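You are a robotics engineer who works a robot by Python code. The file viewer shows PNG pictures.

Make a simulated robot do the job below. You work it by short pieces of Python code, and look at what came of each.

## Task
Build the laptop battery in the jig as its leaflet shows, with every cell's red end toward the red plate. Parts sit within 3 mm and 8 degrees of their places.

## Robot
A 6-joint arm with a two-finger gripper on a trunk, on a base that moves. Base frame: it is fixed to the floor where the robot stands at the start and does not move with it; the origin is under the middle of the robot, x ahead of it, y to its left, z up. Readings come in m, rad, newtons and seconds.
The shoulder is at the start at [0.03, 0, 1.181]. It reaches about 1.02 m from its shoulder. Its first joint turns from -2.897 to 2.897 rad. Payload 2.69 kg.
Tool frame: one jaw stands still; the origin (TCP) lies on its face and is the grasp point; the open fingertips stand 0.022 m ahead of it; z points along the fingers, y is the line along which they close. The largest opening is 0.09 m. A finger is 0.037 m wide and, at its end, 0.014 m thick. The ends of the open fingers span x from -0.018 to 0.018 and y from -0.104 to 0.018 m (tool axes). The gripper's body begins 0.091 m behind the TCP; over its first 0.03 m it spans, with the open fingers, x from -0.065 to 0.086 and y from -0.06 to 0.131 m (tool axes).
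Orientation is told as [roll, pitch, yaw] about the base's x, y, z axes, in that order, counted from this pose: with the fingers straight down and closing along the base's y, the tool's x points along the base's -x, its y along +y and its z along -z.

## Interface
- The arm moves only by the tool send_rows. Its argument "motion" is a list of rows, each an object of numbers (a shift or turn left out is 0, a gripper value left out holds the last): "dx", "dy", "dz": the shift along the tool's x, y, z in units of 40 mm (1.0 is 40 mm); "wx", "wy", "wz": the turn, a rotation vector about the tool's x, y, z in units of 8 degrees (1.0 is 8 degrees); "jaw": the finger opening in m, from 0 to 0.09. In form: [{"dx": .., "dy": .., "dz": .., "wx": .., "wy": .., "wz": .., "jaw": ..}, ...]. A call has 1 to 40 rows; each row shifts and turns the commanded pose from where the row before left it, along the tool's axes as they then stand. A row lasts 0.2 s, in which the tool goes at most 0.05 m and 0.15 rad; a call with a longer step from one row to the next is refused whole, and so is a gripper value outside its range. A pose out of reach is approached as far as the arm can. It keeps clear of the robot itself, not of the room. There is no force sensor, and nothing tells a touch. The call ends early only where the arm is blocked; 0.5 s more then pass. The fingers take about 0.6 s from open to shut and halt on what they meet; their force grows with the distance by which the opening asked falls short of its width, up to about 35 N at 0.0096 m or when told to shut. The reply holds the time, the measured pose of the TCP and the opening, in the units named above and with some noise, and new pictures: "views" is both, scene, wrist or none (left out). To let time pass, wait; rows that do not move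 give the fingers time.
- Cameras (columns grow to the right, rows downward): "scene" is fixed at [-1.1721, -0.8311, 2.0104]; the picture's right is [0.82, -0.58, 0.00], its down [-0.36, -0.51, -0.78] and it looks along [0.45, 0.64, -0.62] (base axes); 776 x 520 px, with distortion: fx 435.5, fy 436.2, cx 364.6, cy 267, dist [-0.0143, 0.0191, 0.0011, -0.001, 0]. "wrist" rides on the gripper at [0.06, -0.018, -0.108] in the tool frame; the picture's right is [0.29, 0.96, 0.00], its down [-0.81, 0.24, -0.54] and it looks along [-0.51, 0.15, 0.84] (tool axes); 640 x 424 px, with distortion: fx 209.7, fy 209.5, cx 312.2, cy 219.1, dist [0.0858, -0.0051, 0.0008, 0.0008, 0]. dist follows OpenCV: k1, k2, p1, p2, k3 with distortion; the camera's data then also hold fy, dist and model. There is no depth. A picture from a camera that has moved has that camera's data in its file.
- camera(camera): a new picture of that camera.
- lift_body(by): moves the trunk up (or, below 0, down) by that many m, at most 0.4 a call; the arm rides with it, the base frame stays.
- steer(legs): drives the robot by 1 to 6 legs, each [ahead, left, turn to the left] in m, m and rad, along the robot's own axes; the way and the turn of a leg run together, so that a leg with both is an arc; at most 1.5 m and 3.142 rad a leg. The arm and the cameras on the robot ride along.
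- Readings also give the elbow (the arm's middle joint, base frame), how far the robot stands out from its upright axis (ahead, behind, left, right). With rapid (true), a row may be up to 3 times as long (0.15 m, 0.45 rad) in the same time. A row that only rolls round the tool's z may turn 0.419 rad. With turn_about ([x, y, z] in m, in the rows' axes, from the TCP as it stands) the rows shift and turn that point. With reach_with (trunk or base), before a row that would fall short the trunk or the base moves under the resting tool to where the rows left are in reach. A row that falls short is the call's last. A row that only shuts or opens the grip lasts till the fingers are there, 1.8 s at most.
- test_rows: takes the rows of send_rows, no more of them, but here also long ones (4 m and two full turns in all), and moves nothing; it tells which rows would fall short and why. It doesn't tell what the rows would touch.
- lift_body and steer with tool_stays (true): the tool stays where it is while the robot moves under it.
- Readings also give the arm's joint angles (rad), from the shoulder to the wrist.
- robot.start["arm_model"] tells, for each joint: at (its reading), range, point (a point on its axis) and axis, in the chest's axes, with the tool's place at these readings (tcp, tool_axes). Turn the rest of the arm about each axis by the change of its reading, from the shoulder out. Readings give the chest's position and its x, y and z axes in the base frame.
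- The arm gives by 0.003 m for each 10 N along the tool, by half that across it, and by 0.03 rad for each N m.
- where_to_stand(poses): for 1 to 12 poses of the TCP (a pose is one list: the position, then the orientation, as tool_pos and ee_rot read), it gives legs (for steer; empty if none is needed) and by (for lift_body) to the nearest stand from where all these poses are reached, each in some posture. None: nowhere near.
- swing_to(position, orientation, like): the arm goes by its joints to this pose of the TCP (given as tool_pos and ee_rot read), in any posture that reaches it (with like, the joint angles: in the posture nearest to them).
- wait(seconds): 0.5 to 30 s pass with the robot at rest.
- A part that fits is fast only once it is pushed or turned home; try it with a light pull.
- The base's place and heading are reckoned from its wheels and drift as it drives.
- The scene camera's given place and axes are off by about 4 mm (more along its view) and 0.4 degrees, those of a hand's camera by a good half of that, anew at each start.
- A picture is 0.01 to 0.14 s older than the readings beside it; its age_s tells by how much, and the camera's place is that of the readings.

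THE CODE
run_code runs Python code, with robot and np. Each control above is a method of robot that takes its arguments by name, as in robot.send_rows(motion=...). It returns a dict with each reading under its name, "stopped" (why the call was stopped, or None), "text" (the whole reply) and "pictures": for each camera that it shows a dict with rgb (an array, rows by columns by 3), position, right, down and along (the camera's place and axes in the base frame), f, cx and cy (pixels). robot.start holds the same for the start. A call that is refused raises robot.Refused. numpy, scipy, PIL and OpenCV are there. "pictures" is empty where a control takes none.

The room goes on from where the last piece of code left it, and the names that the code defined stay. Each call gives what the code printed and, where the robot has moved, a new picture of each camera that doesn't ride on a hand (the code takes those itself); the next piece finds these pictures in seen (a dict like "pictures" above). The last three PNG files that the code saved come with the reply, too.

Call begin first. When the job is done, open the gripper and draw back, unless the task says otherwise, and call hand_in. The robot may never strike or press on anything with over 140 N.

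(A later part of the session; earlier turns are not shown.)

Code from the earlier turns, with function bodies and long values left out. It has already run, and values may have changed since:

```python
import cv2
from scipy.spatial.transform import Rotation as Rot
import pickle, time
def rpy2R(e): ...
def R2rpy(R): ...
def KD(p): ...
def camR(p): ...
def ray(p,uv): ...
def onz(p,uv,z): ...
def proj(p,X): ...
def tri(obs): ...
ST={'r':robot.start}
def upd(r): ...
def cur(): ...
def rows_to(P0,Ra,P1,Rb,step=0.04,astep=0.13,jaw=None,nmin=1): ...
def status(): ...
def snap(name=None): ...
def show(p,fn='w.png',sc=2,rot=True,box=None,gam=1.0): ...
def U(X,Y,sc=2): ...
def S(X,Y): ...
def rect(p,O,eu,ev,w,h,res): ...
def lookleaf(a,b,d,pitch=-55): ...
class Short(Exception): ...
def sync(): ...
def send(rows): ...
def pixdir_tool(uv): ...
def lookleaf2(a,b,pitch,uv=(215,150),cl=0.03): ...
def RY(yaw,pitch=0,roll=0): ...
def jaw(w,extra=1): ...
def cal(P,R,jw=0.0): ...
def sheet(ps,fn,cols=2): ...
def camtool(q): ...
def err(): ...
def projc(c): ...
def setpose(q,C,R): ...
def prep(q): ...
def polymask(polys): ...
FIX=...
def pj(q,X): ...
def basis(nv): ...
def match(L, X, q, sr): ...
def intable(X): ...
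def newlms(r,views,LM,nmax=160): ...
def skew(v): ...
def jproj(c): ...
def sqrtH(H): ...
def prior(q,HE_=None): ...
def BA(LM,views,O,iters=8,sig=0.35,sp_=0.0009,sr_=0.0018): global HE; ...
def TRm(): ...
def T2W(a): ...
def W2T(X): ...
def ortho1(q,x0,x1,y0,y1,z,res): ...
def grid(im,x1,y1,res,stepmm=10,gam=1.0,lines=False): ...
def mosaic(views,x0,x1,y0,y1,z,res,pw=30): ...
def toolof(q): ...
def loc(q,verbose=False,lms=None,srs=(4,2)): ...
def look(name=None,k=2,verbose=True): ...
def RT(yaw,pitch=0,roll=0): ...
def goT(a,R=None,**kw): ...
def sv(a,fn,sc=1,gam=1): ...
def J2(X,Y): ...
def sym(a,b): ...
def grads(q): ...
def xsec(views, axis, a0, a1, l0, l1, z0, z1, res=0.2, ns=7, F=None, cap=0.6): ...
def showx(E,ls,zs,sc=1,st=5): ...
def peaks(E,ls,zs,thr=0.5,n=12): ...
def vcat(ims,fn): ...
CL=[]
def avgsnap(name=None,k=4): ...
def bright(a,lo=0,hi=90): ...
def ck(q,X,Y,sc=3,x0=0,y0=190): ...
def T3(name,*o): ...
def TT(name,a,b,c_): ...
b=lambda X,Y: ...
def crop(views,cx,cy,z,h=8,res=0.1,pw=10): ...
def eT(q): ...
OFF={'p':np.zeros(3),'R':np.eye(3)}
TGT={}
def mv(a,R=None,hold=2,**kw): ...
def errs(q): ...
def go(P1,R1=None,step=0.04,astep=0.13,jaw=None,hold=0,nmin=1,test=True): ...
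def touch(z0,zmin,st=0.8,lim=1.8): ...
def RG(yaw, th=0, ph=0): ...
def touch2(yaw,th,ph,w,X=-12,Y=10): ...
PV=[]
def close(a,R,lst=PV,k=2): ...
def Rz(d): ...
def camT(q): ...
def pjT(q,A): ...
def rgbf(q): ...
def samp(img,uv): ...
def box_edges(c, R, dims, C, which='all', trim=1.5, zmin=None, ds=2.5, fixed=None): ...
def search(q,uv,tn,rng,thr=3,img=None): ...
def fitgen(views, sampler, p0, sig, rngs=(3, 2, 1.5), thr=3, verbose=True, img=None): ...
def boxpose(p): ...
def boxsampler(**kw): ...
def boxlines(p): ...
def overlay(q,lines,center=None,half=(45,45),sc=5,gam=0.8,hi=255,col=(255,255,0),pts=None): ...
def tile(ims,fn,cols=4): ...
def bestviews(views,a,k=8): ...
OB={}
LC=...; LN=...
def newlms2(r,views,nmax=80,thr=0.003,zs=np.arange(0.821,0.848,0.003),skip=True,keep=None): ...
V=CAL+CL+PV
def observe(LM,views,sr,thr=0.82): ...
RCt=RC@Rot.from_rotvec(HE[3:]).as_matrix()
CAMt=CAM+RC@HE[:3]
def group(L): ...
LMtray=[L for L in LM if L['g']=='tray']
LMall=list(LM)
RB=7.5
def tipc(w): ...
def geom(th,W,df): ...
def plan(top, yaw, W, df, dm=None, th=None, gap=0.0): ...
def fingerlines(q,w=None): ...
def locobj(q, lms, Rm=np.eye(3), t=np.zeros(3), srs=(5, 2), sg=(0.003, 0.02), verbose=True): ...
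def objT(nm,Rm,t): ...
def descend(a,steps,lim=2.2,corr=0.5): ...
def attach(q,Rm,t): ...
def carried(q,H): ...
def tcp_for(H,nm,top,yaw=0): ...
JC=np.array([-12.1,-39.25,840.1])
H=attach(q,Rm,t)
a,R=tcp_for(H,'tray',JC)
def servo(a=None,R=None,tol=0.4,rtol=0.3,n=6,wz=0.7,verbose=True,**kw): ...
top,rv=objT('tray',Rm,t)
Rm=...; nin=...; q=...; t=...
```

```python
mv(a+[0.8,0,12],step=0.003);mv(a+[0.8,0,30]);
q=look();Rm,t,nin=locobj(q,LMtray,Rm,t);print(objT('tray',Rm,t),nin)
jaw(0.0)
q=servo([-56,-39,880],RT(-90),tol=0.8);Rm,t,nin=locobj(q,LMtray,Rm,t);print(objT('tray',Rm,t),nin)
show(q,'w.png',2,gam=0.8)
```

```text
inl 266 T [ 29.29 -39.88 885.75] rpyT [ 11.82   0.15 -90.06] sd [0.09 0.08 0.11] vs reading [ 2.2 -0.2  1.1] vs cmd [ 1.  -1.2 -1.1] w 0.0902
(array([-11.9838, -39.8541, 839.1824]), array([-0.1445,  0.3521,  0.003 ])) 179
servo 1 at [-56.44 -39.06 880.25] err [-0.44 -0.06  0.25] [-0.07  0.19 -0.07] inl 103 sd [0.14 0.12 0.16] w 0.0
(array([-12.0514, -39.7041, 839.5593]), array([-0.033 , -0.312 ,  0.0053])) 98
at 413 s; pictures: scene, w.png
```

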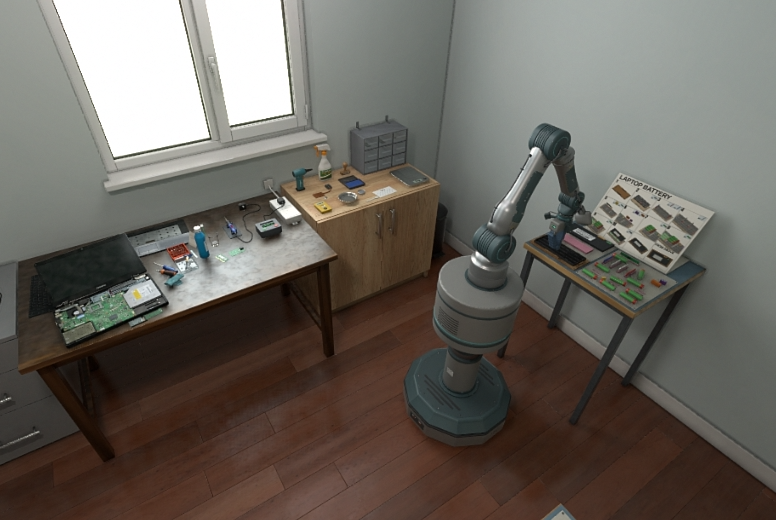

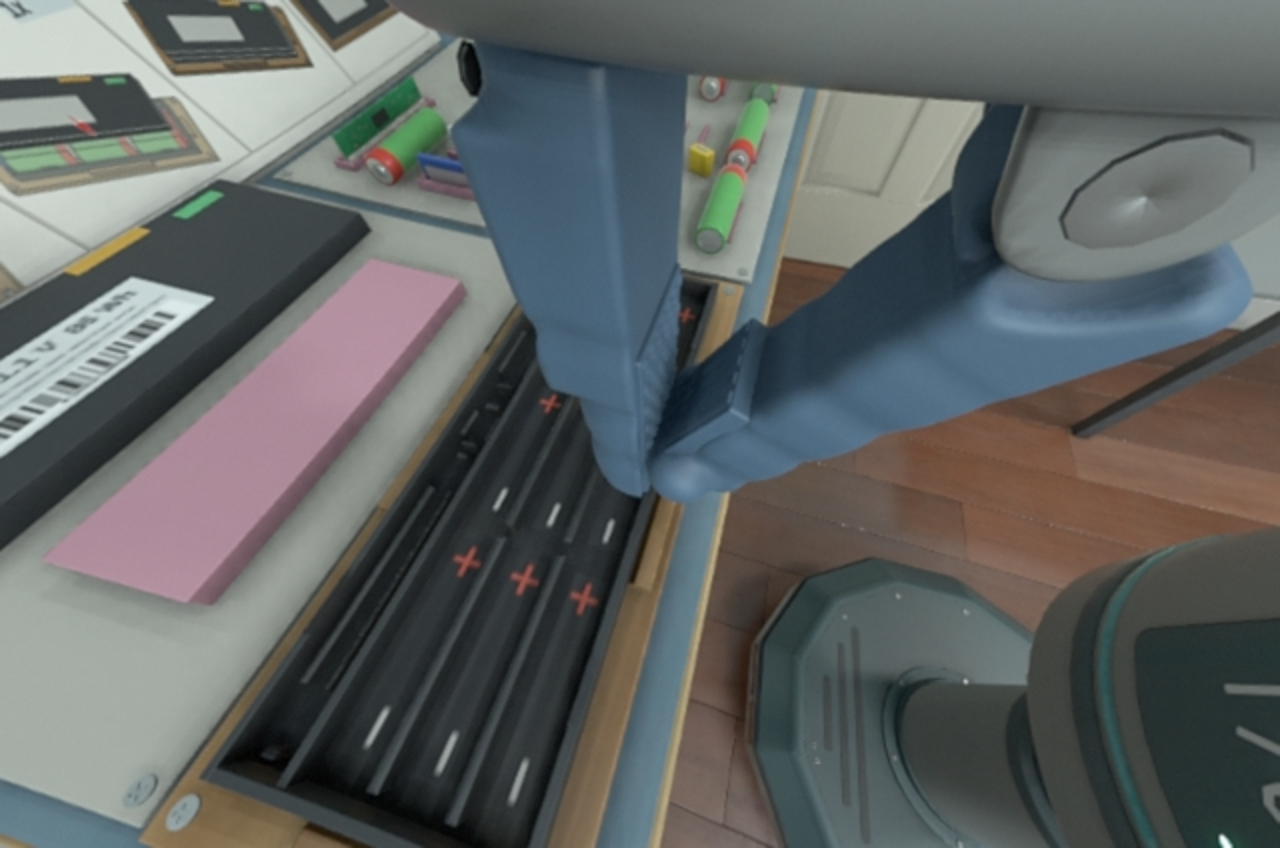

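```python
q=servo([-15.5,-39,868],RT(-90),tol=0.7)
for z in [863,861,859,857]:
    mv([-15.5,-39,z],step=0.003);q=look(None,1,False);Rm,t,nin=locobj(q,LMtray,Rm,t);print(z,W2T(q['P']).round(2),objT('tray',Rm,t),nin)
mv([-15.5,-39,875])
TV=[]
for a_,R_ in [((20,-60,872),RT(-90)),((-10,-150,872),RT(-90)),((-20,-10,872),RT(-90))]: close(a_,R_,TV,4)
mv([0,-40,890],RT(0))
for a_ in [(40,45,872),(40,-20,872),(40,-90,872),(40,-150,872),(10,60,872),(10,-10,872),(10,-80,872),(10,-150,872)]: close(a_,RT(0,-5),TV,4)
mv([0,-40,890],RT(0))
for a_ in [(0,-60,872),(-10,10,872),(-30,70,872)]: close(a_,RT(90),TV,4)
for q in TV:
    Rm,t,nin=locobj(q,LMtray,Rm,t,srs=(2,));q['tr']=(Rm,t);print(*[x.round(2) for x in objT('tray',Rm,t)],nin)
```

```text
servo 1 at [-15.49 -39.55 868.27] err [ 0.01 -0.55  0.27] [ 0.13 -0.23 -0.05] inl 139 sd [0.12 0.1  0.12] w 0.0
863 [-16.85 -38.94 863.07] (array([-12.1784, -39.7717, 839.6356]), array([0.0057, 0.0621, 0.0012])) 96
861 [-17.28 -39.42 861.88] (array([-12.082 , -39.7894, 839.6373]), array([0.0117, 0.2005, 0.0132])) 102
859 [-17.27 -39.05 860.38] (array([-12.0949, -39.7688, 839.6481]), array([0.027 , 0.1703, 0.0138])) 102
857 [-17.36 -39.04 859.81] (array([-12.0582, -39.7454, 839.6406]), array([-0.0038,  0.1684, -0.0053])) 99
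0 175 [0.1  0.08 0.12] [ 16.9 -60.9 871.2] [-3.1 -0.9 -0.8]
1 45 [0.11 0.13 0.17] [ -13.1 -149.9  871.2] [-3.1  0.1 -0.8]
2 161 [0.13 0.1  0.13] [-18.5  -8.7 872.1] [1.5 1.3 0.1]
3 102 [0.1  0.07 0.09] [ 39.4  45.  873.1] [-0.6 -0.   1.1]
4 128 [0.09 0.09 0.1 ] [ 37.4 -18.7 872.3] [-2.6  1.3  0.3]
5 67 [0.09 0.12 0.14] [ 36.4 -89.6 871.4] [-3.6  0.4 -0.6]
6 50 [0.13 0.12 0.13] [  38.  -148.4  871.6] [-2.   1.6 -0.4]
7 87 [0.07 0.06 0.1 ] [  4.3  59.1 873.8] [-5.7 -0.9  1.8]
8 122 [0.06 0.06 0.07] [  5.8  -8.9 873.8] [-4.2  1.1  1.8]
9 71 [0.06 0.08 0.08] [  7.9 -79.6 872. ] [-2.1  0.4 -0. ]
10 34 [0.08 0.1  0.13] [   7.8 -149.7  873.6] [-2.2  0.3  1.6]
11 45 [0.14 0.13 0.16] [ -2.5 -61.5 872.9] [-2.5 -1.5  0.9]
12 9 [0.31 0.17 0.59] [-10.2  10.5 873.2] [-0.2  0.5  1.2]
13 16 [0.16 0.19 0.32] [-31.4  72.2 874.4] [-1.4  2.2  2.4]
[-12.36 -39.85 839.42] [-0.03  0.1   0.03] 83
[-12.39 -39.7  839.1 ] [-0.13 -0.14  0.04] 102
[-12.11 -39.74 839.51] [-0.08  0.18 -0.03] 62
[-12.13 -39.77 839.55] [-0.    0.09  0.09] 117
[-12.54 -39.5  839.79] [-0.02  0.05  0.03] 169
[-12.23 -39.66 839.51] [-0.01  0.    0.05] 202
[-12.39 -39.82 839.76] [0.07 0.   0.07] 175
[-12.18 -39.72 839.48] [-0.09 -0.31  0.07] 121
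[-12.23 -39.69 839.43] [ 0.   -0.18  0.08] 190
[-12.17 -39.64 839.43] [-0.03 -0.14  0.08] 226
[-12.26 -39.71 839.72] [-0.04  0.06  0.07] 209
[-12.34 -39.97 839.45] [ 0.14  0.58 -0.04] 122
[-11.62 -39.94 839.59] [0.11 0.15 0.04] 69
[-12.47 -39.79 839.46] [-0.08 -0.06 -0.01] 57
at 443 s; pictures: scene
```

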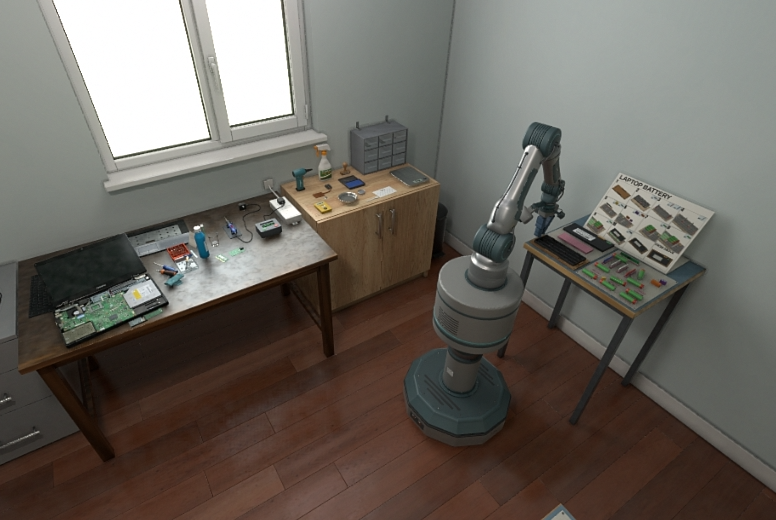

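```python
TC=np.array([-12.25,-39.73,839.52])
RmT=Rz(0.04);tT=T2W(TC)-RmT@T2W(OB['tray'][:3])
def moved(lms,Rm,t):
    cache={};out=[]
    for L in lms:
        r=L['ref']
        if id(r) not in cache:
            v=dict(r);setpose(v,Rm@r['position']+t,Rm@camR(r));cache[id(r)]=v
        out.append(dict(L,ref=cache[id(r)],X=Rm@L['X']+t,e=(Rm@L['e'][0],Rm@L['e'][1])))
    return out
LMtr2=moved(LMtray,RmT,tT)
LM=[L for L in LMall if L['g']!='tray']+LMtr2
for q in TV: loc(q,srs=(2,))
def refine_lms(lms,views,minn=2):
    out=[]
    for L in lms:
        r=L['ref'];d=ray(r,L['uv'])[0];s0=(L['X']-r['position'])@d
        for it in range(2):
            X=r['position']+d*s0
            ms=[(q,match(L,X,q,2)) for q in views if q is not r];ms=[(q,m) for q,m in ms if m is not None and m[1] is not None and m[0]>0.85]
            if len(ms)<minn: break
            r0=np.array([sqrtH(m[2])@(pj(q,X)-m[1]) for q,m in ms]);J=np.array([sqrtH(m[2])@(pj(q,X+d*1e-4)-pj(q,X))/1e-4 for q,m in ms])
            w=1/(1+(np.linalg.norm(r0,axis=1)/0.7)**2);den=(w*(J*J).sum(1)).sum();ds=-(w*(J*r0).sum(1)).sum()/(den+1);s0+=ds
        if len(ms)<minn: continue
        e=np.linalg.norm(r0+J*ds,axis=1)
        if (e<0.5).sum()>=minn and (e<0.5).mean()>0.7 and 0.25/np.sqrt(den)<0.0006:
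            L['X']=r['position']+d*s0;L['n']=int((e<0.5).sum());out.append(L)
    return out
t0=time.time();NEW=[]
for r_ in TV: NEW+=refine_lms(newlms2(r_,TV,30,thr=0.0015,zs=np.arange(0.821,0.842,0.003)),TV)
for L in NEW:
    a=W2T(L['X']);L['g']='tray' if(-58<a[0]<34 and -151<a[1]<72) else ('fix' if group(L)=='tray' else group(L))
LM+=NEW;print(len(NEW),len(LM),time.time()-t0)
VT=[]
for q in CL+PV[:2]:
    v=dict(q);setpose(v,RmT@q['position']+tT,RmT@camR(q));VT.append(v)
VT+=TV
m=mosaic(VT,-60,36,-153,75,834.8,0.125,40)
grid(bright(m,8,80),36,75,0.125,5).save('m.png')
```

```text
164 1576 34.915918588638306
at 443 s; pictures: m.png
```

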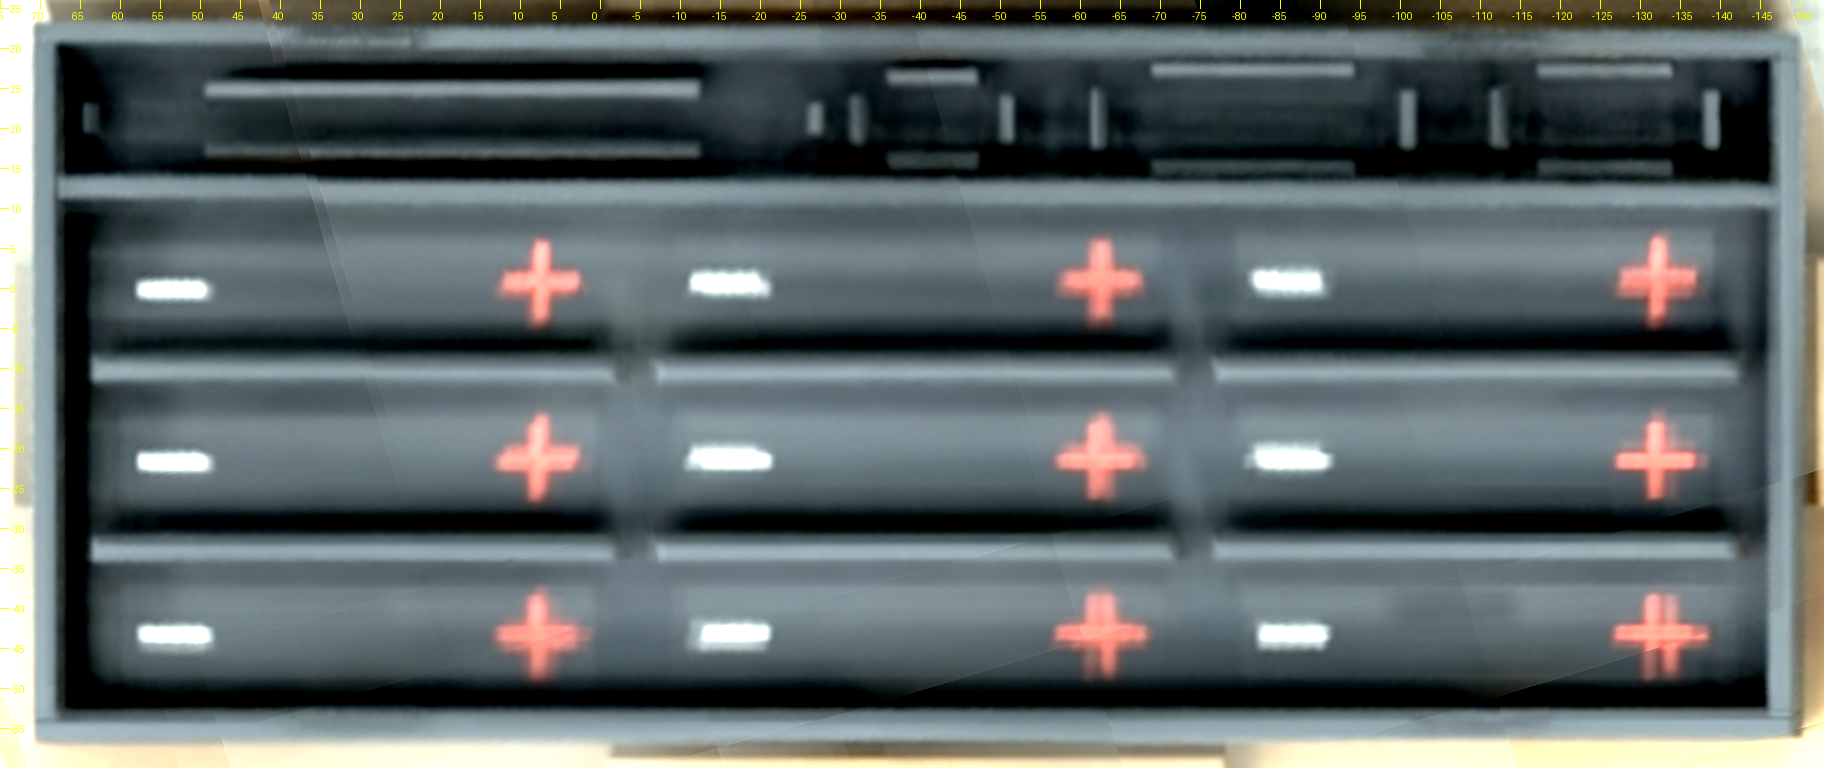

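```python
def ftop(nm,p0,sig=[1,1,1.5,0,1.5,0.7,0],views=VT,k=12,thr=1.5):
    vs=bestviews(views,p0[:3],k);print(nm,end=' ')
    OB[nm]=fitgen(vs,boxsampler(which='top',trim=0.5,ds=1.5),p0,sig,rngs=(1.3,1.0),thr=thr)
for X in(-10.4,-32.4):
    for Y in(30.3,-39.7,-109.7): ftop(f'rib{X}{Y}',[X,Y,838,90,65,2.2,5])
ftop('partition',[12,-39.7,839.5,90,215,2.2,5],[1,0,1.5,0,0,0.7,0])
ftop('front',[-55,-39.7,839.5,90,100,2.5,5],[1,0,1.5,0,0,0.7,0])
ftop('back',[30.5,-39.7,839.5,90,100,2.5,5],[1,0,1.5,0,0,0.7,0])
ftop('left',[-20,69,839.5,0,60,2.5,5],[0,1,1.5,0,0,0.7,0])
ftop('right',[-20,-148.5,839.5,0,60,2.5,5],[0,1,1.5,0,0,0.7,0])
for nm,X,Y,L in [('pcbB',25,18.3,61.6),('pcbF',17.2,18.3,61.6),('yB',26.5,-41.6,11.2),('yF',16,-41.6,11.2),('oB',27.4,-81.7,25.2),('oF',15.2,-81.7,25.2),('pB',27.4,-125.6,16.8),('pF',15.2,-125.6,16.8)]: ftop(nm,[X,Y,835,90,L,1.6,4])
for nm,Y,L in [('pcbL',63.5,4),('pcbR',-27,4),('yL',-32.2,5.6),('yR',-50.9,5.6),('oL',-62.3,7),('oR',-101,7),('pL',-112.2,7),('pR',-139,7)]: ftop(nm,[21.2,Y,835,0,L,1.6,4])
```

```text
rib-10.430.3 fit [-10.8   30.7  837.85  90.    65.32   2.03   5.  ] sd [0.02 0.03 0.07 0.   0.07 0.02 0.  ] n 583 med 0.44
rib-10.4-39.7 fit [-10.74 -39.46 838.09  90.    65.27   1.94   5.  ] sd [0.01 0.03 0.05 0.   0.07 0.02 0.  ] n 562 med 0.43
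rib-10.4-109.7 fit [ -10.67 -109.38  838.3    90.     65.07    1.94    5.  ] sd [0.01 0.03 0.04 0.   0.07 0.02 0.  ] n 585 med 0.53
rib-32.430.3 fit [-32.49  30.52 837.89  90.    65.71   3.1    5.  ] sd [0.01 0.04 0.06 0.   0.07 0.02 0.  ] n 554 med 0.41
rib-32.4-39.7 fit [-32.38 -39.62 838.    90.    65.69   3.06   5.  ] sd [0.01 0.03 0.05 0.   0.06 0.02 0.  ] n 518 med 0.38
rib-32.4-109.7 fit [ -32.3  -109.61  838.06   90.     65.53    3.07    5.  ] sd [0.01 0.03 0.03 0.   0.06 0.02 0.  ] n 593 med 0.4
partition fit [ 11.61 -39.7  838.97  90.   215.     2.58   5.  ] sd [0.02 0.   0.06 0.   0.   0.02 0.  ] n 412 med 0.48
front fit [-54.84 -39.7  839.53  90.   100.     3.15   5.  ] sd [0.01 0.   0.04 0.   0.   0.02 0.  ] n 545 med 0.6
back fit [ 30.51 -39.7  839.24  90.   100.     2.7    5.  ] sd [0.02 0.   0.06 0.   0.   0.02 0.  ] n 491 med 0.42
left fit [-20.    68.91 839.45   0.    60.     2.62   5.  ] sd [0.   0.01 0.03 0.   0.   0.02 0.  ] n 533 med 0.29
right fit [ -20.   -148.16  839.41    0.     60.      2.85    5.  ] sd [0.   0.01 0.02 0.   0.   0.02 0.  ] n 522 med 0.52
pcbB fit [ 24.92  18.43 834.81  90.    61.72   1.89   4.  ] sd [0.03 0.03 0.06 0.   0.06 0.02 0.  ] n 570 med 0.31
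pcbF fit [ 16.87  18.38 835.88  90.    61.6    1.35   4.  ] sd [0.03 0.03 0.06 0.   0.06 0.02 0.  ] n 570 med 0.4
yB fit [ 26.33 -41.58 834.99  90.    11.27   1.7    4.  ] sd [0.03 0.03 0.06 0.   0.06 0.04 0.  ] n 206 med 0.33
yF fit [ 15.9  -41.65 835.46  90.    11.31   1.57   4.  ] sd [0.03 0.03 0.07 0.   0.06 0.05 0.  ] n 203 med 0.45
oB fit [ 27.28 -81.61 834.95  90.    25.19   1.5    4.  ] sd [0.02 0.02 0.05 0.   0.05 0.02 0.  ] n 425 med 0.32
oF fit [ 15.1  -81.66 835.02  90.    25.34   1.66   4.  ] sd [0.01 0.03 0.05 0.   0.05 0.02 0.  ] n 437 med 0.35
pB fit [  27.26 -125.62  835.11   90.     16.77    1.58    4.  ] sd [0.02 0.03 0.04 0.   0.06 0.03 0.  ] n 299 med 0.26
pF fit [  15.09 -125.74  835.19   90.     16.93    1.7     4.  ] sd [0.02 0.03 0.05 0.   0.06 0.03 0.  ] n 275 med 0.42
pcbL fit [ 20.98  63.54 835.47   0.     3.68   2.15   4.  ] sd [0.06 0.04 0.1  0.   0.06 0.06 0.  ] n 149 med 0.45
pcbR fit [ 21.08 -26.9  835.26   0.     3.72   1.74   4.  ] sd [0.04 0.03 0.08 0.   0.06 0.06 0.  ] n 148 med 0.33
yL fit [ 21.05 -32.02 835.54   0.     5.77   1.34   4.  ] sd [0.03 0.03 0.08 0.   0.06 0.06 0.  ] n 144 med 0.41
yR fit [ 21.13 -50.94 835.36   0.     5.66   1.63   4.  ] sd [0.03 0.03 0.08 0.   0.06 0.05 0.  ] n 149 med 0.44
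oL fit [ 21.1  -62.23 835.36   0.     7.04   1.67   4.  ] sd [0.04 0.03 0.08 0.   0.06 0.06 0.  ] n 171 med 0.7
oR fit [  21.12 -100.93  835.32    0.      7.05    1.83    4.  ] sd [0.03 0.02 0.07 0.   0.06 0.04 0.  ] n 162 med 0.35
pL fit [  21.11 -112.26  835.51    0.      7.01    1.68    4.  ] sd [0.03 0.03 0.06 0.   0.06 0.05 0.  ] n 172 med 0.46
pR fit [  21.18 -138.92  835.29    0.      7.07    2.01    4.  ] sd [0.04 0.03 0.06 0.   0.06 0.05 0.  ] n 167 med 0.48
at 443 s; pictures: none, as the robot has not moved
```

```python
mv([0,-40,890],RT(0));mv([0,-40,890],RT(-90))
servo([10,-70,880],tol=0.8)
t0=time.time();E=[]
for i in range(24):
    mv([10,-70,880+(3 if i%2 else -3)*0.5],hold=2);q=look(None,1,False);e,er=errs(q);E.append(np.r_[e,er,W2T(q['tp'])-W2T(q['P'])])
E=np.array(E);print(E[:,:6].round(2));print('sd',E.std(0).round(2),'ac',[round(np.corrcoef(E[1:,k],E[:-1,k])[0,1],2) for k in range(3)],'corr with reading noise',[round(np.corrcoef(E[:,k],E[:,6+k])[0,1],2) for k in range(3)],time.time()-t0)
E=[]
for i in range(14):
    mv([10,-70+0.15*i,881.5],hold=2);q=look(None,1,False);print(round(0.15*i,2),(W2T(q['P'])-[10,-70,881.5]).round(2))
```

```text
servo 2 at [  9.8  -69.79 879.39] err [-0.2   0.21 -0.61] [-0.19 -0.28 -0.03] inl 320 sd [0.03 0.03 0.06] w 0.0
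[[ 0.06  0.52 -0.39 -0.2  -0.27 -0.03]
 [ 0.17  0.81 -0.49 -0.21 -0.31 -0.03]
 [-0.31  0.27 -0.27 -0.18 -0.27 -0.04]
 [ 0.84  0.35 -0.44 -0.21 -0.3  -0.04]
 [ 0.24 -0.26 -0.77 -0.19 -0.27 -0.04]
 [-1.08 -0.27 -0.9  -0.2  -0.29 -0.04]
 [-0.7   0.08 -1.09 -0.19 -0.24 -0.04]
 [ 0.3  -0.05 -1.06 -0.2  -0.3  -0.04]
 [ 1.28 -0.31 -1.33 -0.19 -0.27 -0.04]
 [-0.22 -0.35 -1.5  -0.2  -0.3  -0.04]
 [ 0.29 -0.04 -1.48 -0.19 -0.25 -0.04]
 [ 0.08 -0.55 -0.92 -0.2  -0.31 -0.05]
 [ 0.22 -0.09 -0.75 -0.2  -0.27 -0.03]
 [-0.2  -0.68 -0.9  -0.19 -0.3  -0.05]
 [-0.02  0.02 -0.57 -0.2  -0.27 -0.03]
 [ 0.12  0.32 -0.68 -0.2  -0.3  -0.03]
 [-0.33  0.06 -1.07 -0.19 -0.26 -0.04]
 [ 0.96  0.39 -1.94 -0.21 -0.3  -0.03]
 [ 0.96  0.62 -1.25 -0.2  -0.28 -0.04]
 [ 1.14  0.91 -1.39 -0.2  -0.3  -0.03]
 [-0.27  0.85 -0.72 -0.19 -0.27 -0.04]
 [-0.65  0.29 -0.88 -0.19 -0.29 -0.04]
 [-0.63  0.87 -1.08 -0.2  -0.26 -0.03]
 [ 0.44  0.59 -1.17 -0.21 -0.29 -0.04]]
sd [0.6  0.45 0.39 0.01 0.02 0.   0.61 0.6  0.65] ac [np.float64(0.19), np.float64(0.63), np.float64(0.61)] corr with reading noise [np.float64(-0.23), np.float64(-0.32), np.float64(-0.11)] 76.82281565666199
0.0 [ 0.26  0.61 -1.27]
0.15 [ 0.28  0.61 -1.25]
0.3 [ 0.27  0.61 -1.26]
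0.45 [-0.16  0.25 -1.67]
0.6 [-0.13  0.35 -1.77]
0.75 [-0.11  0.33 -1.74]
0.9 [ 0.59  1.52 -0.91]
1.05 [ 0.13  1.16 -1.32]
1.2 [ 0.16  1.25 -1.44]
1.35 [ 0.18  1.27 -1.41]
1.5 [ 0.17  1.26 -1.42]
1.65 [ 0.17  1.26 -1.43]
1.8 [ 0.17  1.25 -1.43]
1.95 [ 0.29  1.56 -1.6 ]
at 478 s; pictures: scene
```

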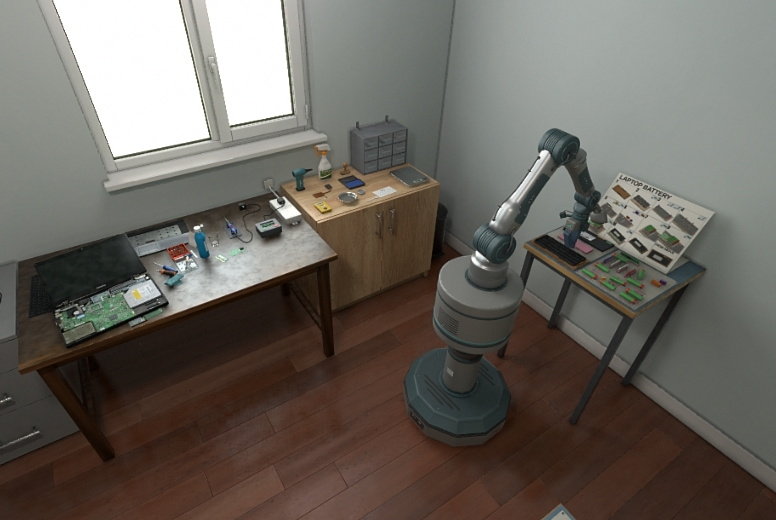

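```python
def cylframe(p):
    R=Rz(p[3])@Rot.from_euler('y',-p[7],degrees=True).as_matrix();return np.array(p[:3]),R
def cylsampler(p,q):
    C=camT(q)[0];c_,R=cylframe(p);cl=R.T@(C-c_);ph=np.arctan2(cl[2],cl[1]);D=np.hypot(cl[1],cl[2]);al=np.arccos(min(1,p[4]/D))
    xs=np.linspace(-0.45,0.45,14);arc=ph+np.linspace(-0.75,0.75,9)*al
    ends=[]
    for sg in(-1,1):
        ends.append((sg,arc+np.pi if sg*cl[0]>p[5]/2 else arc))
    def f(p):
        c_,R=cylframe(p);A=[];Tn=[];r=p[4]
        for a in(ph-al,ph+al):
            A.append(np.c_[xs*p[5],np.full(14,r*np.cos(a)),np.full(14,r*np.sin(a))]);Tn.append(np.tile([1,0,0],(14,1)))
        for x,aa,rr in[(p[5]/2-p[6],arc,r)]*2+[(sg*(p[5]/2-0.3),aa,r-0.3) for sg,aa in ends]:
            A.append(np.c_[np.full(9,x),rr*np.cos(aa),rr*np.sin(aa)]);Tn.append(np.c_[np.zeros(9),-np.sin(aa),np.cos(aa)])
        return c_+np.vstack(A)@R.T,np.vstack(Tn)@R.T
    return f
def cyllines(p):
    c_,R=cylframe(p);t=np.linspace(0,2*np.pi,30)
    return [c_+np.c_[np.full(30,x),p[4]*np.cos(t),p[4]*np.sin(t)]@R.T for x in(-p[5]/2,p[5]/2-p[6],p[5]/2)]
def chroma(q):
    if 'ch' not in q:
        a=rgbf(q);q['ch']=np.ascontiguousarray((a[...,1]-a[...,0])/(a.sum(-1)+30)*400)
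    return q['ch']
def chroma2(q):
    if 'ch2' not in q:
        a=rgbf(q);q['ch2']=np.ascontiguousarray(a-a.mean(-1,keepdims=True))
    return q['ch2']
CE={}
ims=[]
for nm,X,Y,yaw in [('A',-43,-222,-90),('B',-43,-308,90),('C',-43,-402,-90),('D',-1,-400,90),('E',42,-222,90),('F',20,-317,-83),('G',70,-361,-88),('H',174,-224,90),('I',143,-340,19)]:
    vs=bestviews(V,[X,Y,832],10);print(nm,end=' ')
    CE[nm]=fitgen(vs,cylsampler,[X,Y,832.4,yaw,9.2,65,11,0],[3,3,2,5,1,2,2,3],rngs=(4,3,2,1.5),img=chroma2)
    ims.append(overlay(vs[0],cyllines(CE[nm]),half=(80,80),sc=2))
tile(ims,'o.png',5)
vs=bestviews(V,[207,-245,835],10)
OB['pcb']=fitgen(vs,boxsampler(which='nobot',zmin=5,trim=1),[206.5,-245.5,841,90,88,1.6,18,0,0],[2,2,3,2,2,0.5,0,3,1],rngs=(4,3,2,1.2),img=chroma2)
tile([overlay(q,boxlines(OB['pcb']),half=(100,70),sc=3) for q in vs[:6]],'o2.png',3)
```

```text
A fit [ -42.14 -223.13  831.89  -89.96    9.01   64.4     9.81   -0.14] sd [0.02 0.05 0.04 0.05 0.02 0.09 0.06 0.1 ] n 542 med 0.39
B fit [ -42.18 -307.22  832.33   90.      8.99   64.      9.92   -0.57] sd [0.02 0.03 0.05 0.06 0.02 0.07 0.05 0.13] n 623 med 0.54
C fit [ -42.17 -399.39  832.28  -90.25    8.98   64.35   10.02   -1.31] sd [0.03 0.04 0.07 0.08 0.03 0.08 0.06 0.16] n 525 med 0.67
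D fit [  -1.81 -399.92  831.94   90.      8.91   64.41    9.94   -0.21] sd [0.03 0.05 0.06 0.07 0.02 0.09 0.08 0.13] n 567 med 0.59
E fit [  41.83 -223.64  831.74   89.98    9.     64.4    10.1    -0.06] sd [0.02 0.04 0.05 0.06 0.02 0.09 0.07 0.12] n 534 med 0.46
F fit [  19.37 -314.91  831.93  -80.6     8.93   63.99    9.7    -0.71] sd [0.02 0.04 0.05 0.06 0.02 0.07 0.06 0.14] n 563 med 0.57
G fit [  68.65 -359.94  831.92  -85.92    8.86   64.48    9.87   -0.86] sd [0.02 0.04 0.06 0.07 0.02 0.08 0.05 0.15] n 519 med 0.54
H fit [ 172.03 -223.79  831.91   90.33    8.85   64.3    10.11   -0.38] sd [0.03 0.05 0.06 0.07 0.02 0.09 0.07 0.13] n 536 med 0.41
I fit [ 142.92 -340.76  831.88   21.27    8.91   64.46    9.82   -0.27] sd [0.02 0.02 0.04 0.07 0.02 0.05 0.05 0.11] n 538 med 0.42
fit [ 206.64 -246.6   840.12   90.07   88.28    0.03   18.      8.22   -0.3 ] sd [0.04 0.04 0.06 0.07 0.09 0.04 0.   0.68 0.09] n 585 med 0.31
at 478 s; pictures: o.png, o2.png
```

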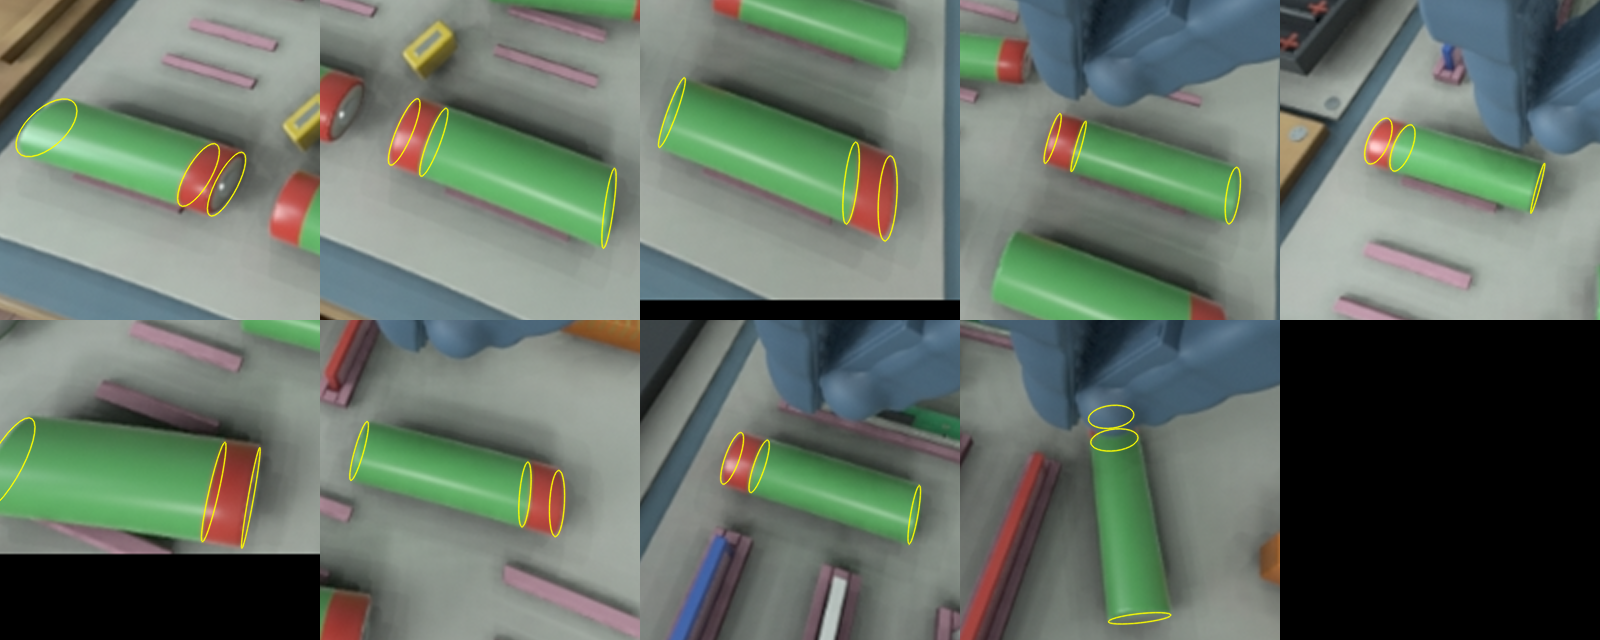

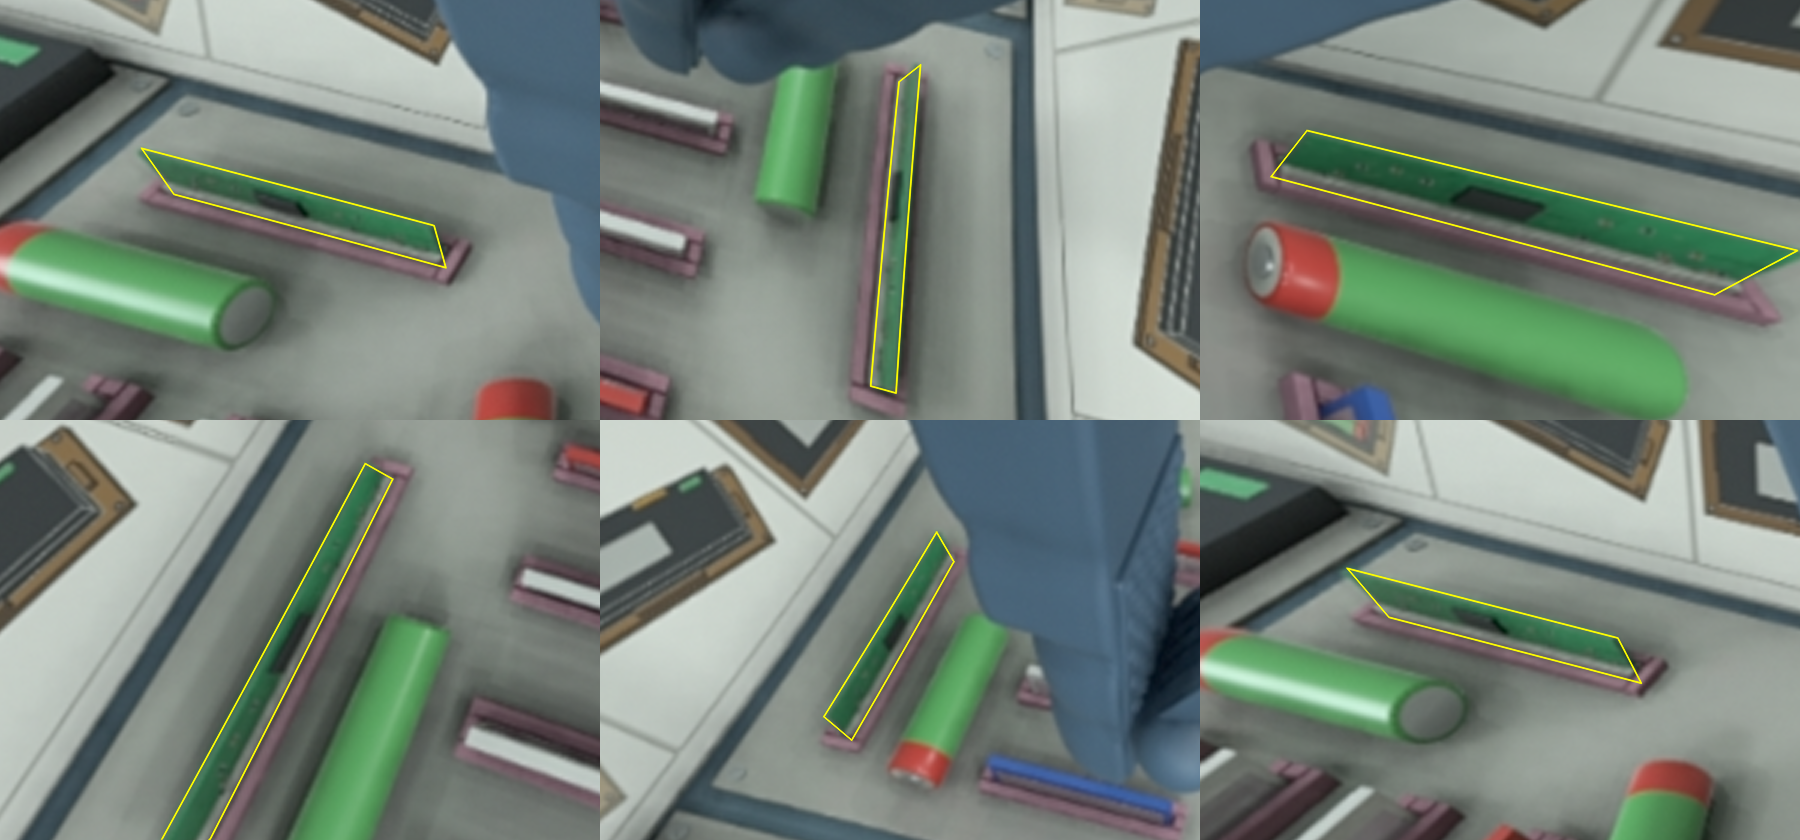

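```python
def movpts(w,dense=False):
    y,z=tipc(w);ps=np.arcsin((y+48.6)/93.5);er=np.array([np.sin(ps),np.cos(ps)]);eo=np.array([np.cos(ps),-np.sin(ps)])
    t=np.linspace(0,2*np.pi,24,endpoint=False)
    so=np.r_[np.c_[93.5+RB*np.cos(t),RB*np.sin(t)],[[s,5+2.5*(s-56)/37] for s in np.linspace(56,90,8)],[[s,np.interp(s,[20,55,80,90],[-30,-22,-15,-9])] for s in np.linspace(20,90,15)],[[20,12]]]
    return np.array([-48.6,-82.5])+so[:,:1]*er+so[:,1:]*eo
def fixpts():
    return np.array([[y,22] for y in np.linspace(0,11.6,7)]+[[0,z] for z in np.linspace(-45,22,25)]+[[np.interp(z,[-45,-25,-20,0,22],[32,30,21,17,11.6]),z] for z in np.linspace(-45,22,25)])
def fmask(w,dil=2):
    yz=movpts(w);m=polymask(FIX)
    for part in (yz[:32],yz):
        P=np.vstack([np.c_[np.full(len(part),x),part] for x in((-18.5,18.5) if len(part)==32 else (-16,17))])*1e-3
        cc=(P-CAMt)@RCt;cc=cc[cc[:,2]>0.01];cc[:,:2]=np.clip(cc[:,:2]/cc[:,2:],-2,2)*cc[:,2:]
        cv2.fillConvexPoly(m,cv2.convexHull(projc(cc).round().astype(np.int32)),1)
    return cv2.dilate(m,np.ones((2*dil+1,2*dil+1),np.uint8))
def fingerpts(a,R,w):
    Rt=TRm().T@R;o={}
    for nm,yz in(('fixed',fixpts()),('moving',movpts(w))):
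        o[nm]=np.array(a)+np.vstack([np.c_[np.full(len(yz),x),yz] for x in np.linspace(-18.5,18.5,13)])@Rt.T
    return o
def sd_box(P,p):
    c_,R,d=boxpose(p);l=np.abs((P-c_)@R)-d/2;return np.linalg.norm(np.maximum(l,0),axis=1)+np.minimum(l.max(1),0)
def sd_cyl(P,p):
    c_,R=cylframe(p);l=(P-c_)@R;l=np.c_[np.abs(l[:,0])-32.5,np.hypot(l[:,1],l[:,2])-9.1];return np.linalg.norm(np.maximum(l,0),axis=1)+np.minimum(l.max(1),0)
OBST={k:('box',np.array(OB[k])) for k in('blue','g1','g2','red','purple','orange','yellow','lid')}
OBST['pcb']=('box',np.array([205.5,-246.6,840.5,90,88,3,17.5]))
OBST.update({k:('cyl',v) for k,v in CE.items()})
OBST['mat']=('box',np.array([85,-180,823,0,330,560,10]));OBST['jig']=('box',np.array([-12.1,-39.2,827.4,0,112,252,6]))
for k,p_ in dict(front=[-54.95,-39.7,839.5,90,220,2.6,12],back=[30.45,-39.7,839.5,90,220,2.6,12],left=[-12.25,68.95,839.5,0,88,2.6,12],right=[-12.25,-148.4,839.5,0,88,2.6,12],part=[11.6,-39.7,839.5,90,220,2.4,12],
   rib1=[-32.4,-39.7,838.1,90,205,2.4,10],rib2=[-10.75,-39.7,838.1,90,205,2.4,10],fN=[-60.3,-39.3,832.4,90,77,8,5],fF=[36.2,-39.3,832.4,90,77,8,5],fL=[-12.1,75.2,832.4,0,31,8,5],fR=[-12.1,-153.7,832.4,0,31,8,5],
   lip1=[-52.8,30.8,842.6,90,18,2,5],lip2=[-52.8,-110,842.6,90,18,2,5],lip3=[28.3,30.8,842.6,90,18,2,5],lip4=[28.3,-110,842.6,90,18,2,5]).items(): OBST[k]=('box',np.array(p_,float))
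def clear(a,R,w,skip=(),lim=4.0):
    out=[]
    for fn,P in fingerpts(a,R,w).items():
        for k,(ty,p_) in OBST.items():
            if k in skip: continue
            d=(sd_box if ty=='box' else sd_cyl)(P,p_).min()
            if d<lim: out.append((fn,k,round(float(d),1)))
        d=((T2W(P)-LC)@LN).min()*1e3
        if d<15: out.append((fn,'leaflet',round(float(d),1)))
    B=np.array([[x,y,z] for x in(-65,86) for y in(-95,142) for z in(-91,-200)])@(TRm().T@R).T+a
    d=((T2W(B)-LC)@LN).min()*1e3
    if d<20: out.append(('body','leaflet',round(float(d),1)))
    return out
_look=look
def look(name=None,k=2,verbose=True):
    q=avgsnap(name,k);q['jaw']=ST['r']['width'];q['emask']=fmask(max(0,q['jaw']*1e3),1);q['mask']=cv2.dilate(q['emask'],np.ones((9,9),np.uint8));return loc(q,verbose)
top=OB['red'][:3]+[0,6,0]
a,R,g=plan(top,-90,62.6,5.5,2.8,gap=1.8);print(a,g,clear(a,R,g['w']+6))
mv([10,-70,900]);mv([a[0],a[1],900],R);jaw((g['w']+6)*1e-3)
q=servo(a+[0,0,16],tol=0.7)
im=overlay(q,boxlines(OB['red'])+fingerlines(q),center=np.array(OB['red'][:3]),half=(200,130),sc=3)
q2=dict(q);q2['rgb']=rgbf(q)*(1-0.5*q['emask'][...,None])
tile([im,overlay(q2,[],center=np.array(OB['red'][:3]),half=(200,130),sc=3)],'o.png',1)
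```

```text
[ 145.893  -303.5431  857.9147] {'w': 62.2, 'th': 8.7, 'dm': np.float64(2.8), 'hy': array([1., 0., 0.])} [('fixed', 'red', 1.9), ('fixed', 'I', 3.5)]
servo 2 at [ 145.56 -303.84  874.37] err [-0.34 -0.3   0.45] [-0.04  0.04  0.13] inl 59 sd [0.08 0.07 0.14] w 0.0679
at 485 s; pictures: scene, o.png
```

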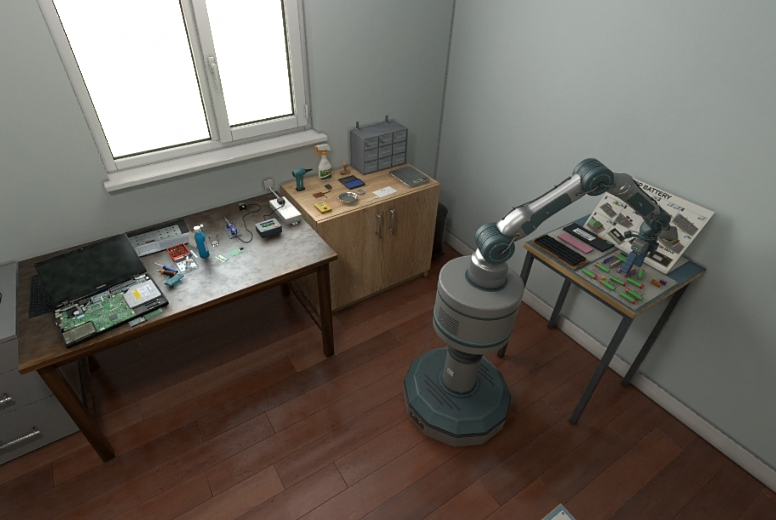

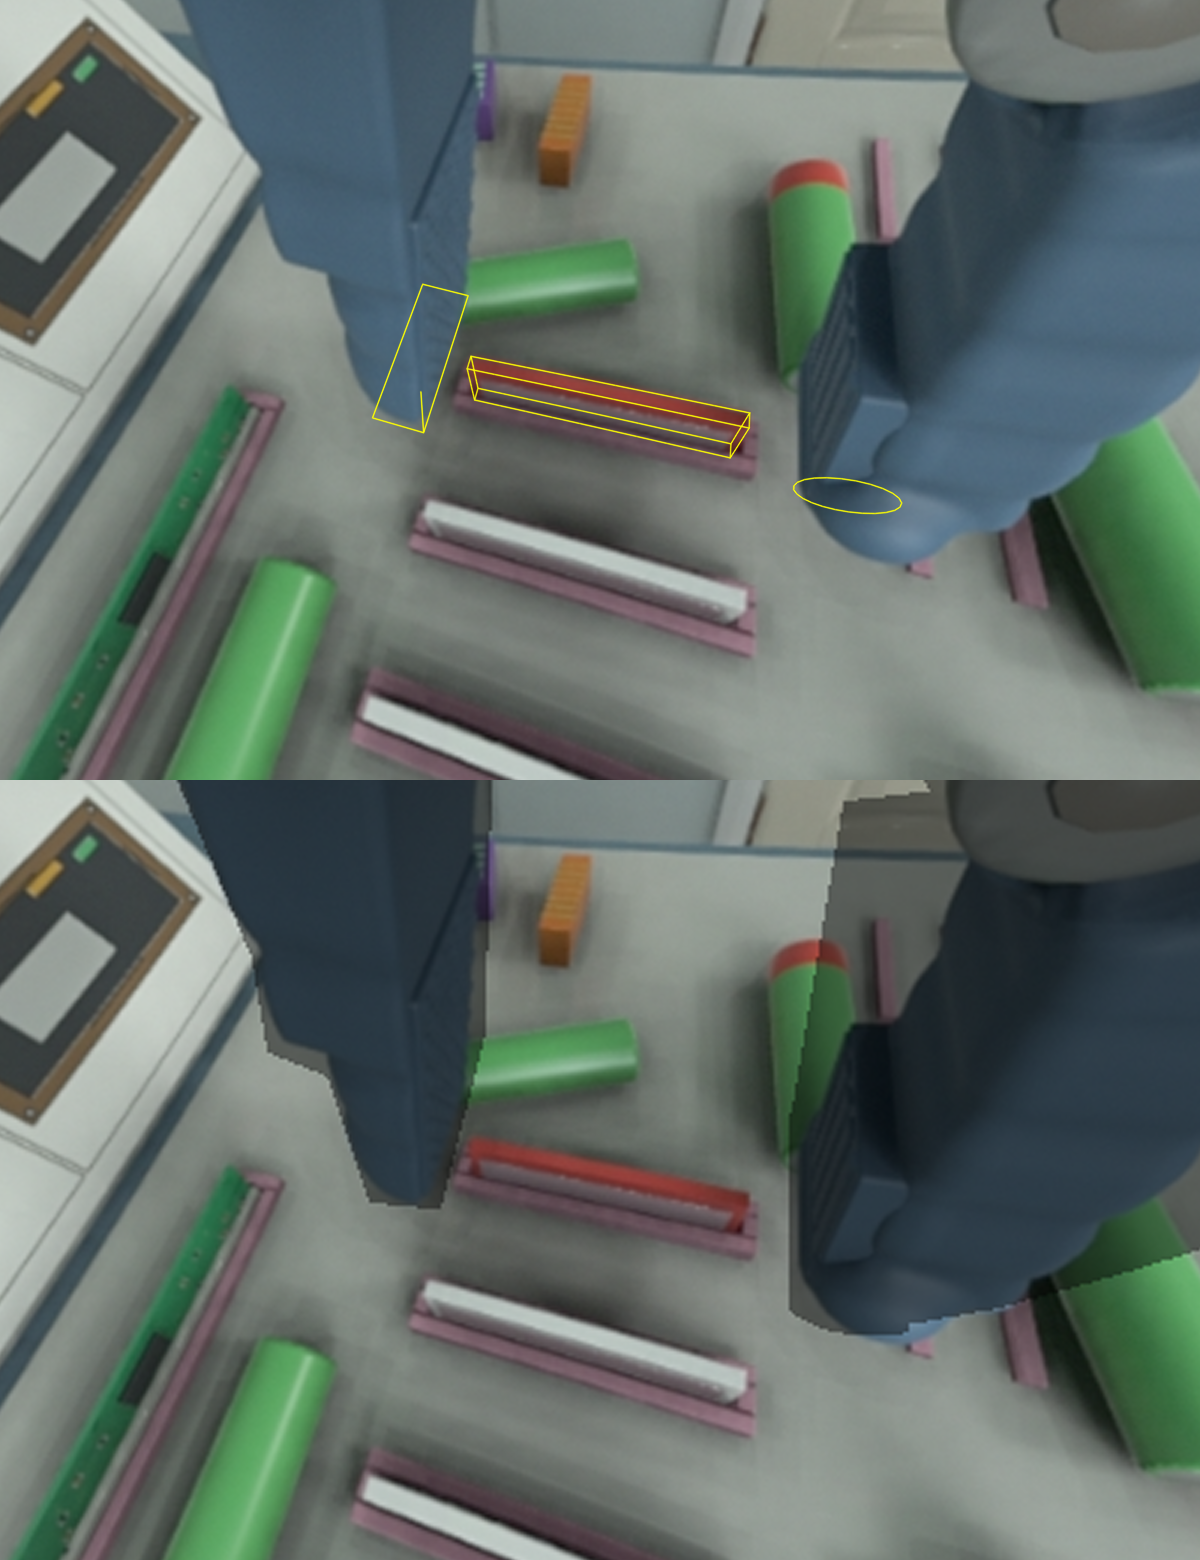

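```python
def fitpart(q,p0,sig,which='top',rngs=(2,1.2),verbose=True,img=None,**kw):
    return fitgen([q] if isinstance(q,dict) else q,boxsampler(which=which,trim=0.8,ds=1.5,**kw),p0,sig,rngs=rngs,verbose=verbose,img=img)
PSIG=[0.7,0.7,0.3,1,0,0,0,0,1]
a=a+[0,-1,0]
q,ok=descend(a,[8,3,0])
q=servo(a-g['hy']*1.4,tol=0.55,n=4)
pb=fitpart(q,OB['red'],PSIG);qb=q
print(jaw((g['w']-2)*1e-3,2));print(jaw((g['w']-8)*1e-3,2))
q=look();pa=fitpart(q,pb,PSIG)
tile([overlay(qq,boxlines(pp),half=(80,45),sc=6) for qq,pp in((qb,pb),(q,pa))],'o.png',2)
```

```text
dz 8 err [-0.68  0.15  0.39] [-0.01  0.08  0.13] w 0.0679 inl 56
  dz 3 err [ 0.48  0.34 -0.01] [-0.04  0.07  0.14] w 0.0679 inl 54
  dz 0 err [0.35 1.32 0.32] [-0.04  0.06  0.12] w 0.0679 inl 54
servo 0 at [ 144.56 -304.11  858.42] err [0.06 0.43 0.51] [-0.03  0.06  0.12] inl 53 sd [0.07 0.06 0.13] w 0.0679
fit [ 115.15 -309.48  841.71   -0.02   62.43    3.53   18.      0.     -0.01] sd [0.16 0.17 0.29 0.49 0.   0.   0.   0.   0.86] n 53 med 0.27
0.0613
0.0608
inl 54 T [ 143.92 -304.19  858.12] rpyT [  8.94  -0.18 -90.38] sd [0.07 0.06 0.13] vs reading [ 0.2  0.6 -0.1] vs cmd [ 2.7 -1.2 -1.1] w 0.0608
fit [ 115.16 -309.69  841.76    0.11   62.43    3.53   18.      0.     -0.  ] sd [0.7  0.17 0.29 0.51 0.   0.   0.   0.   0.87] n 49 med 0.27
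at 491 s; pictures: scene, o.png
```

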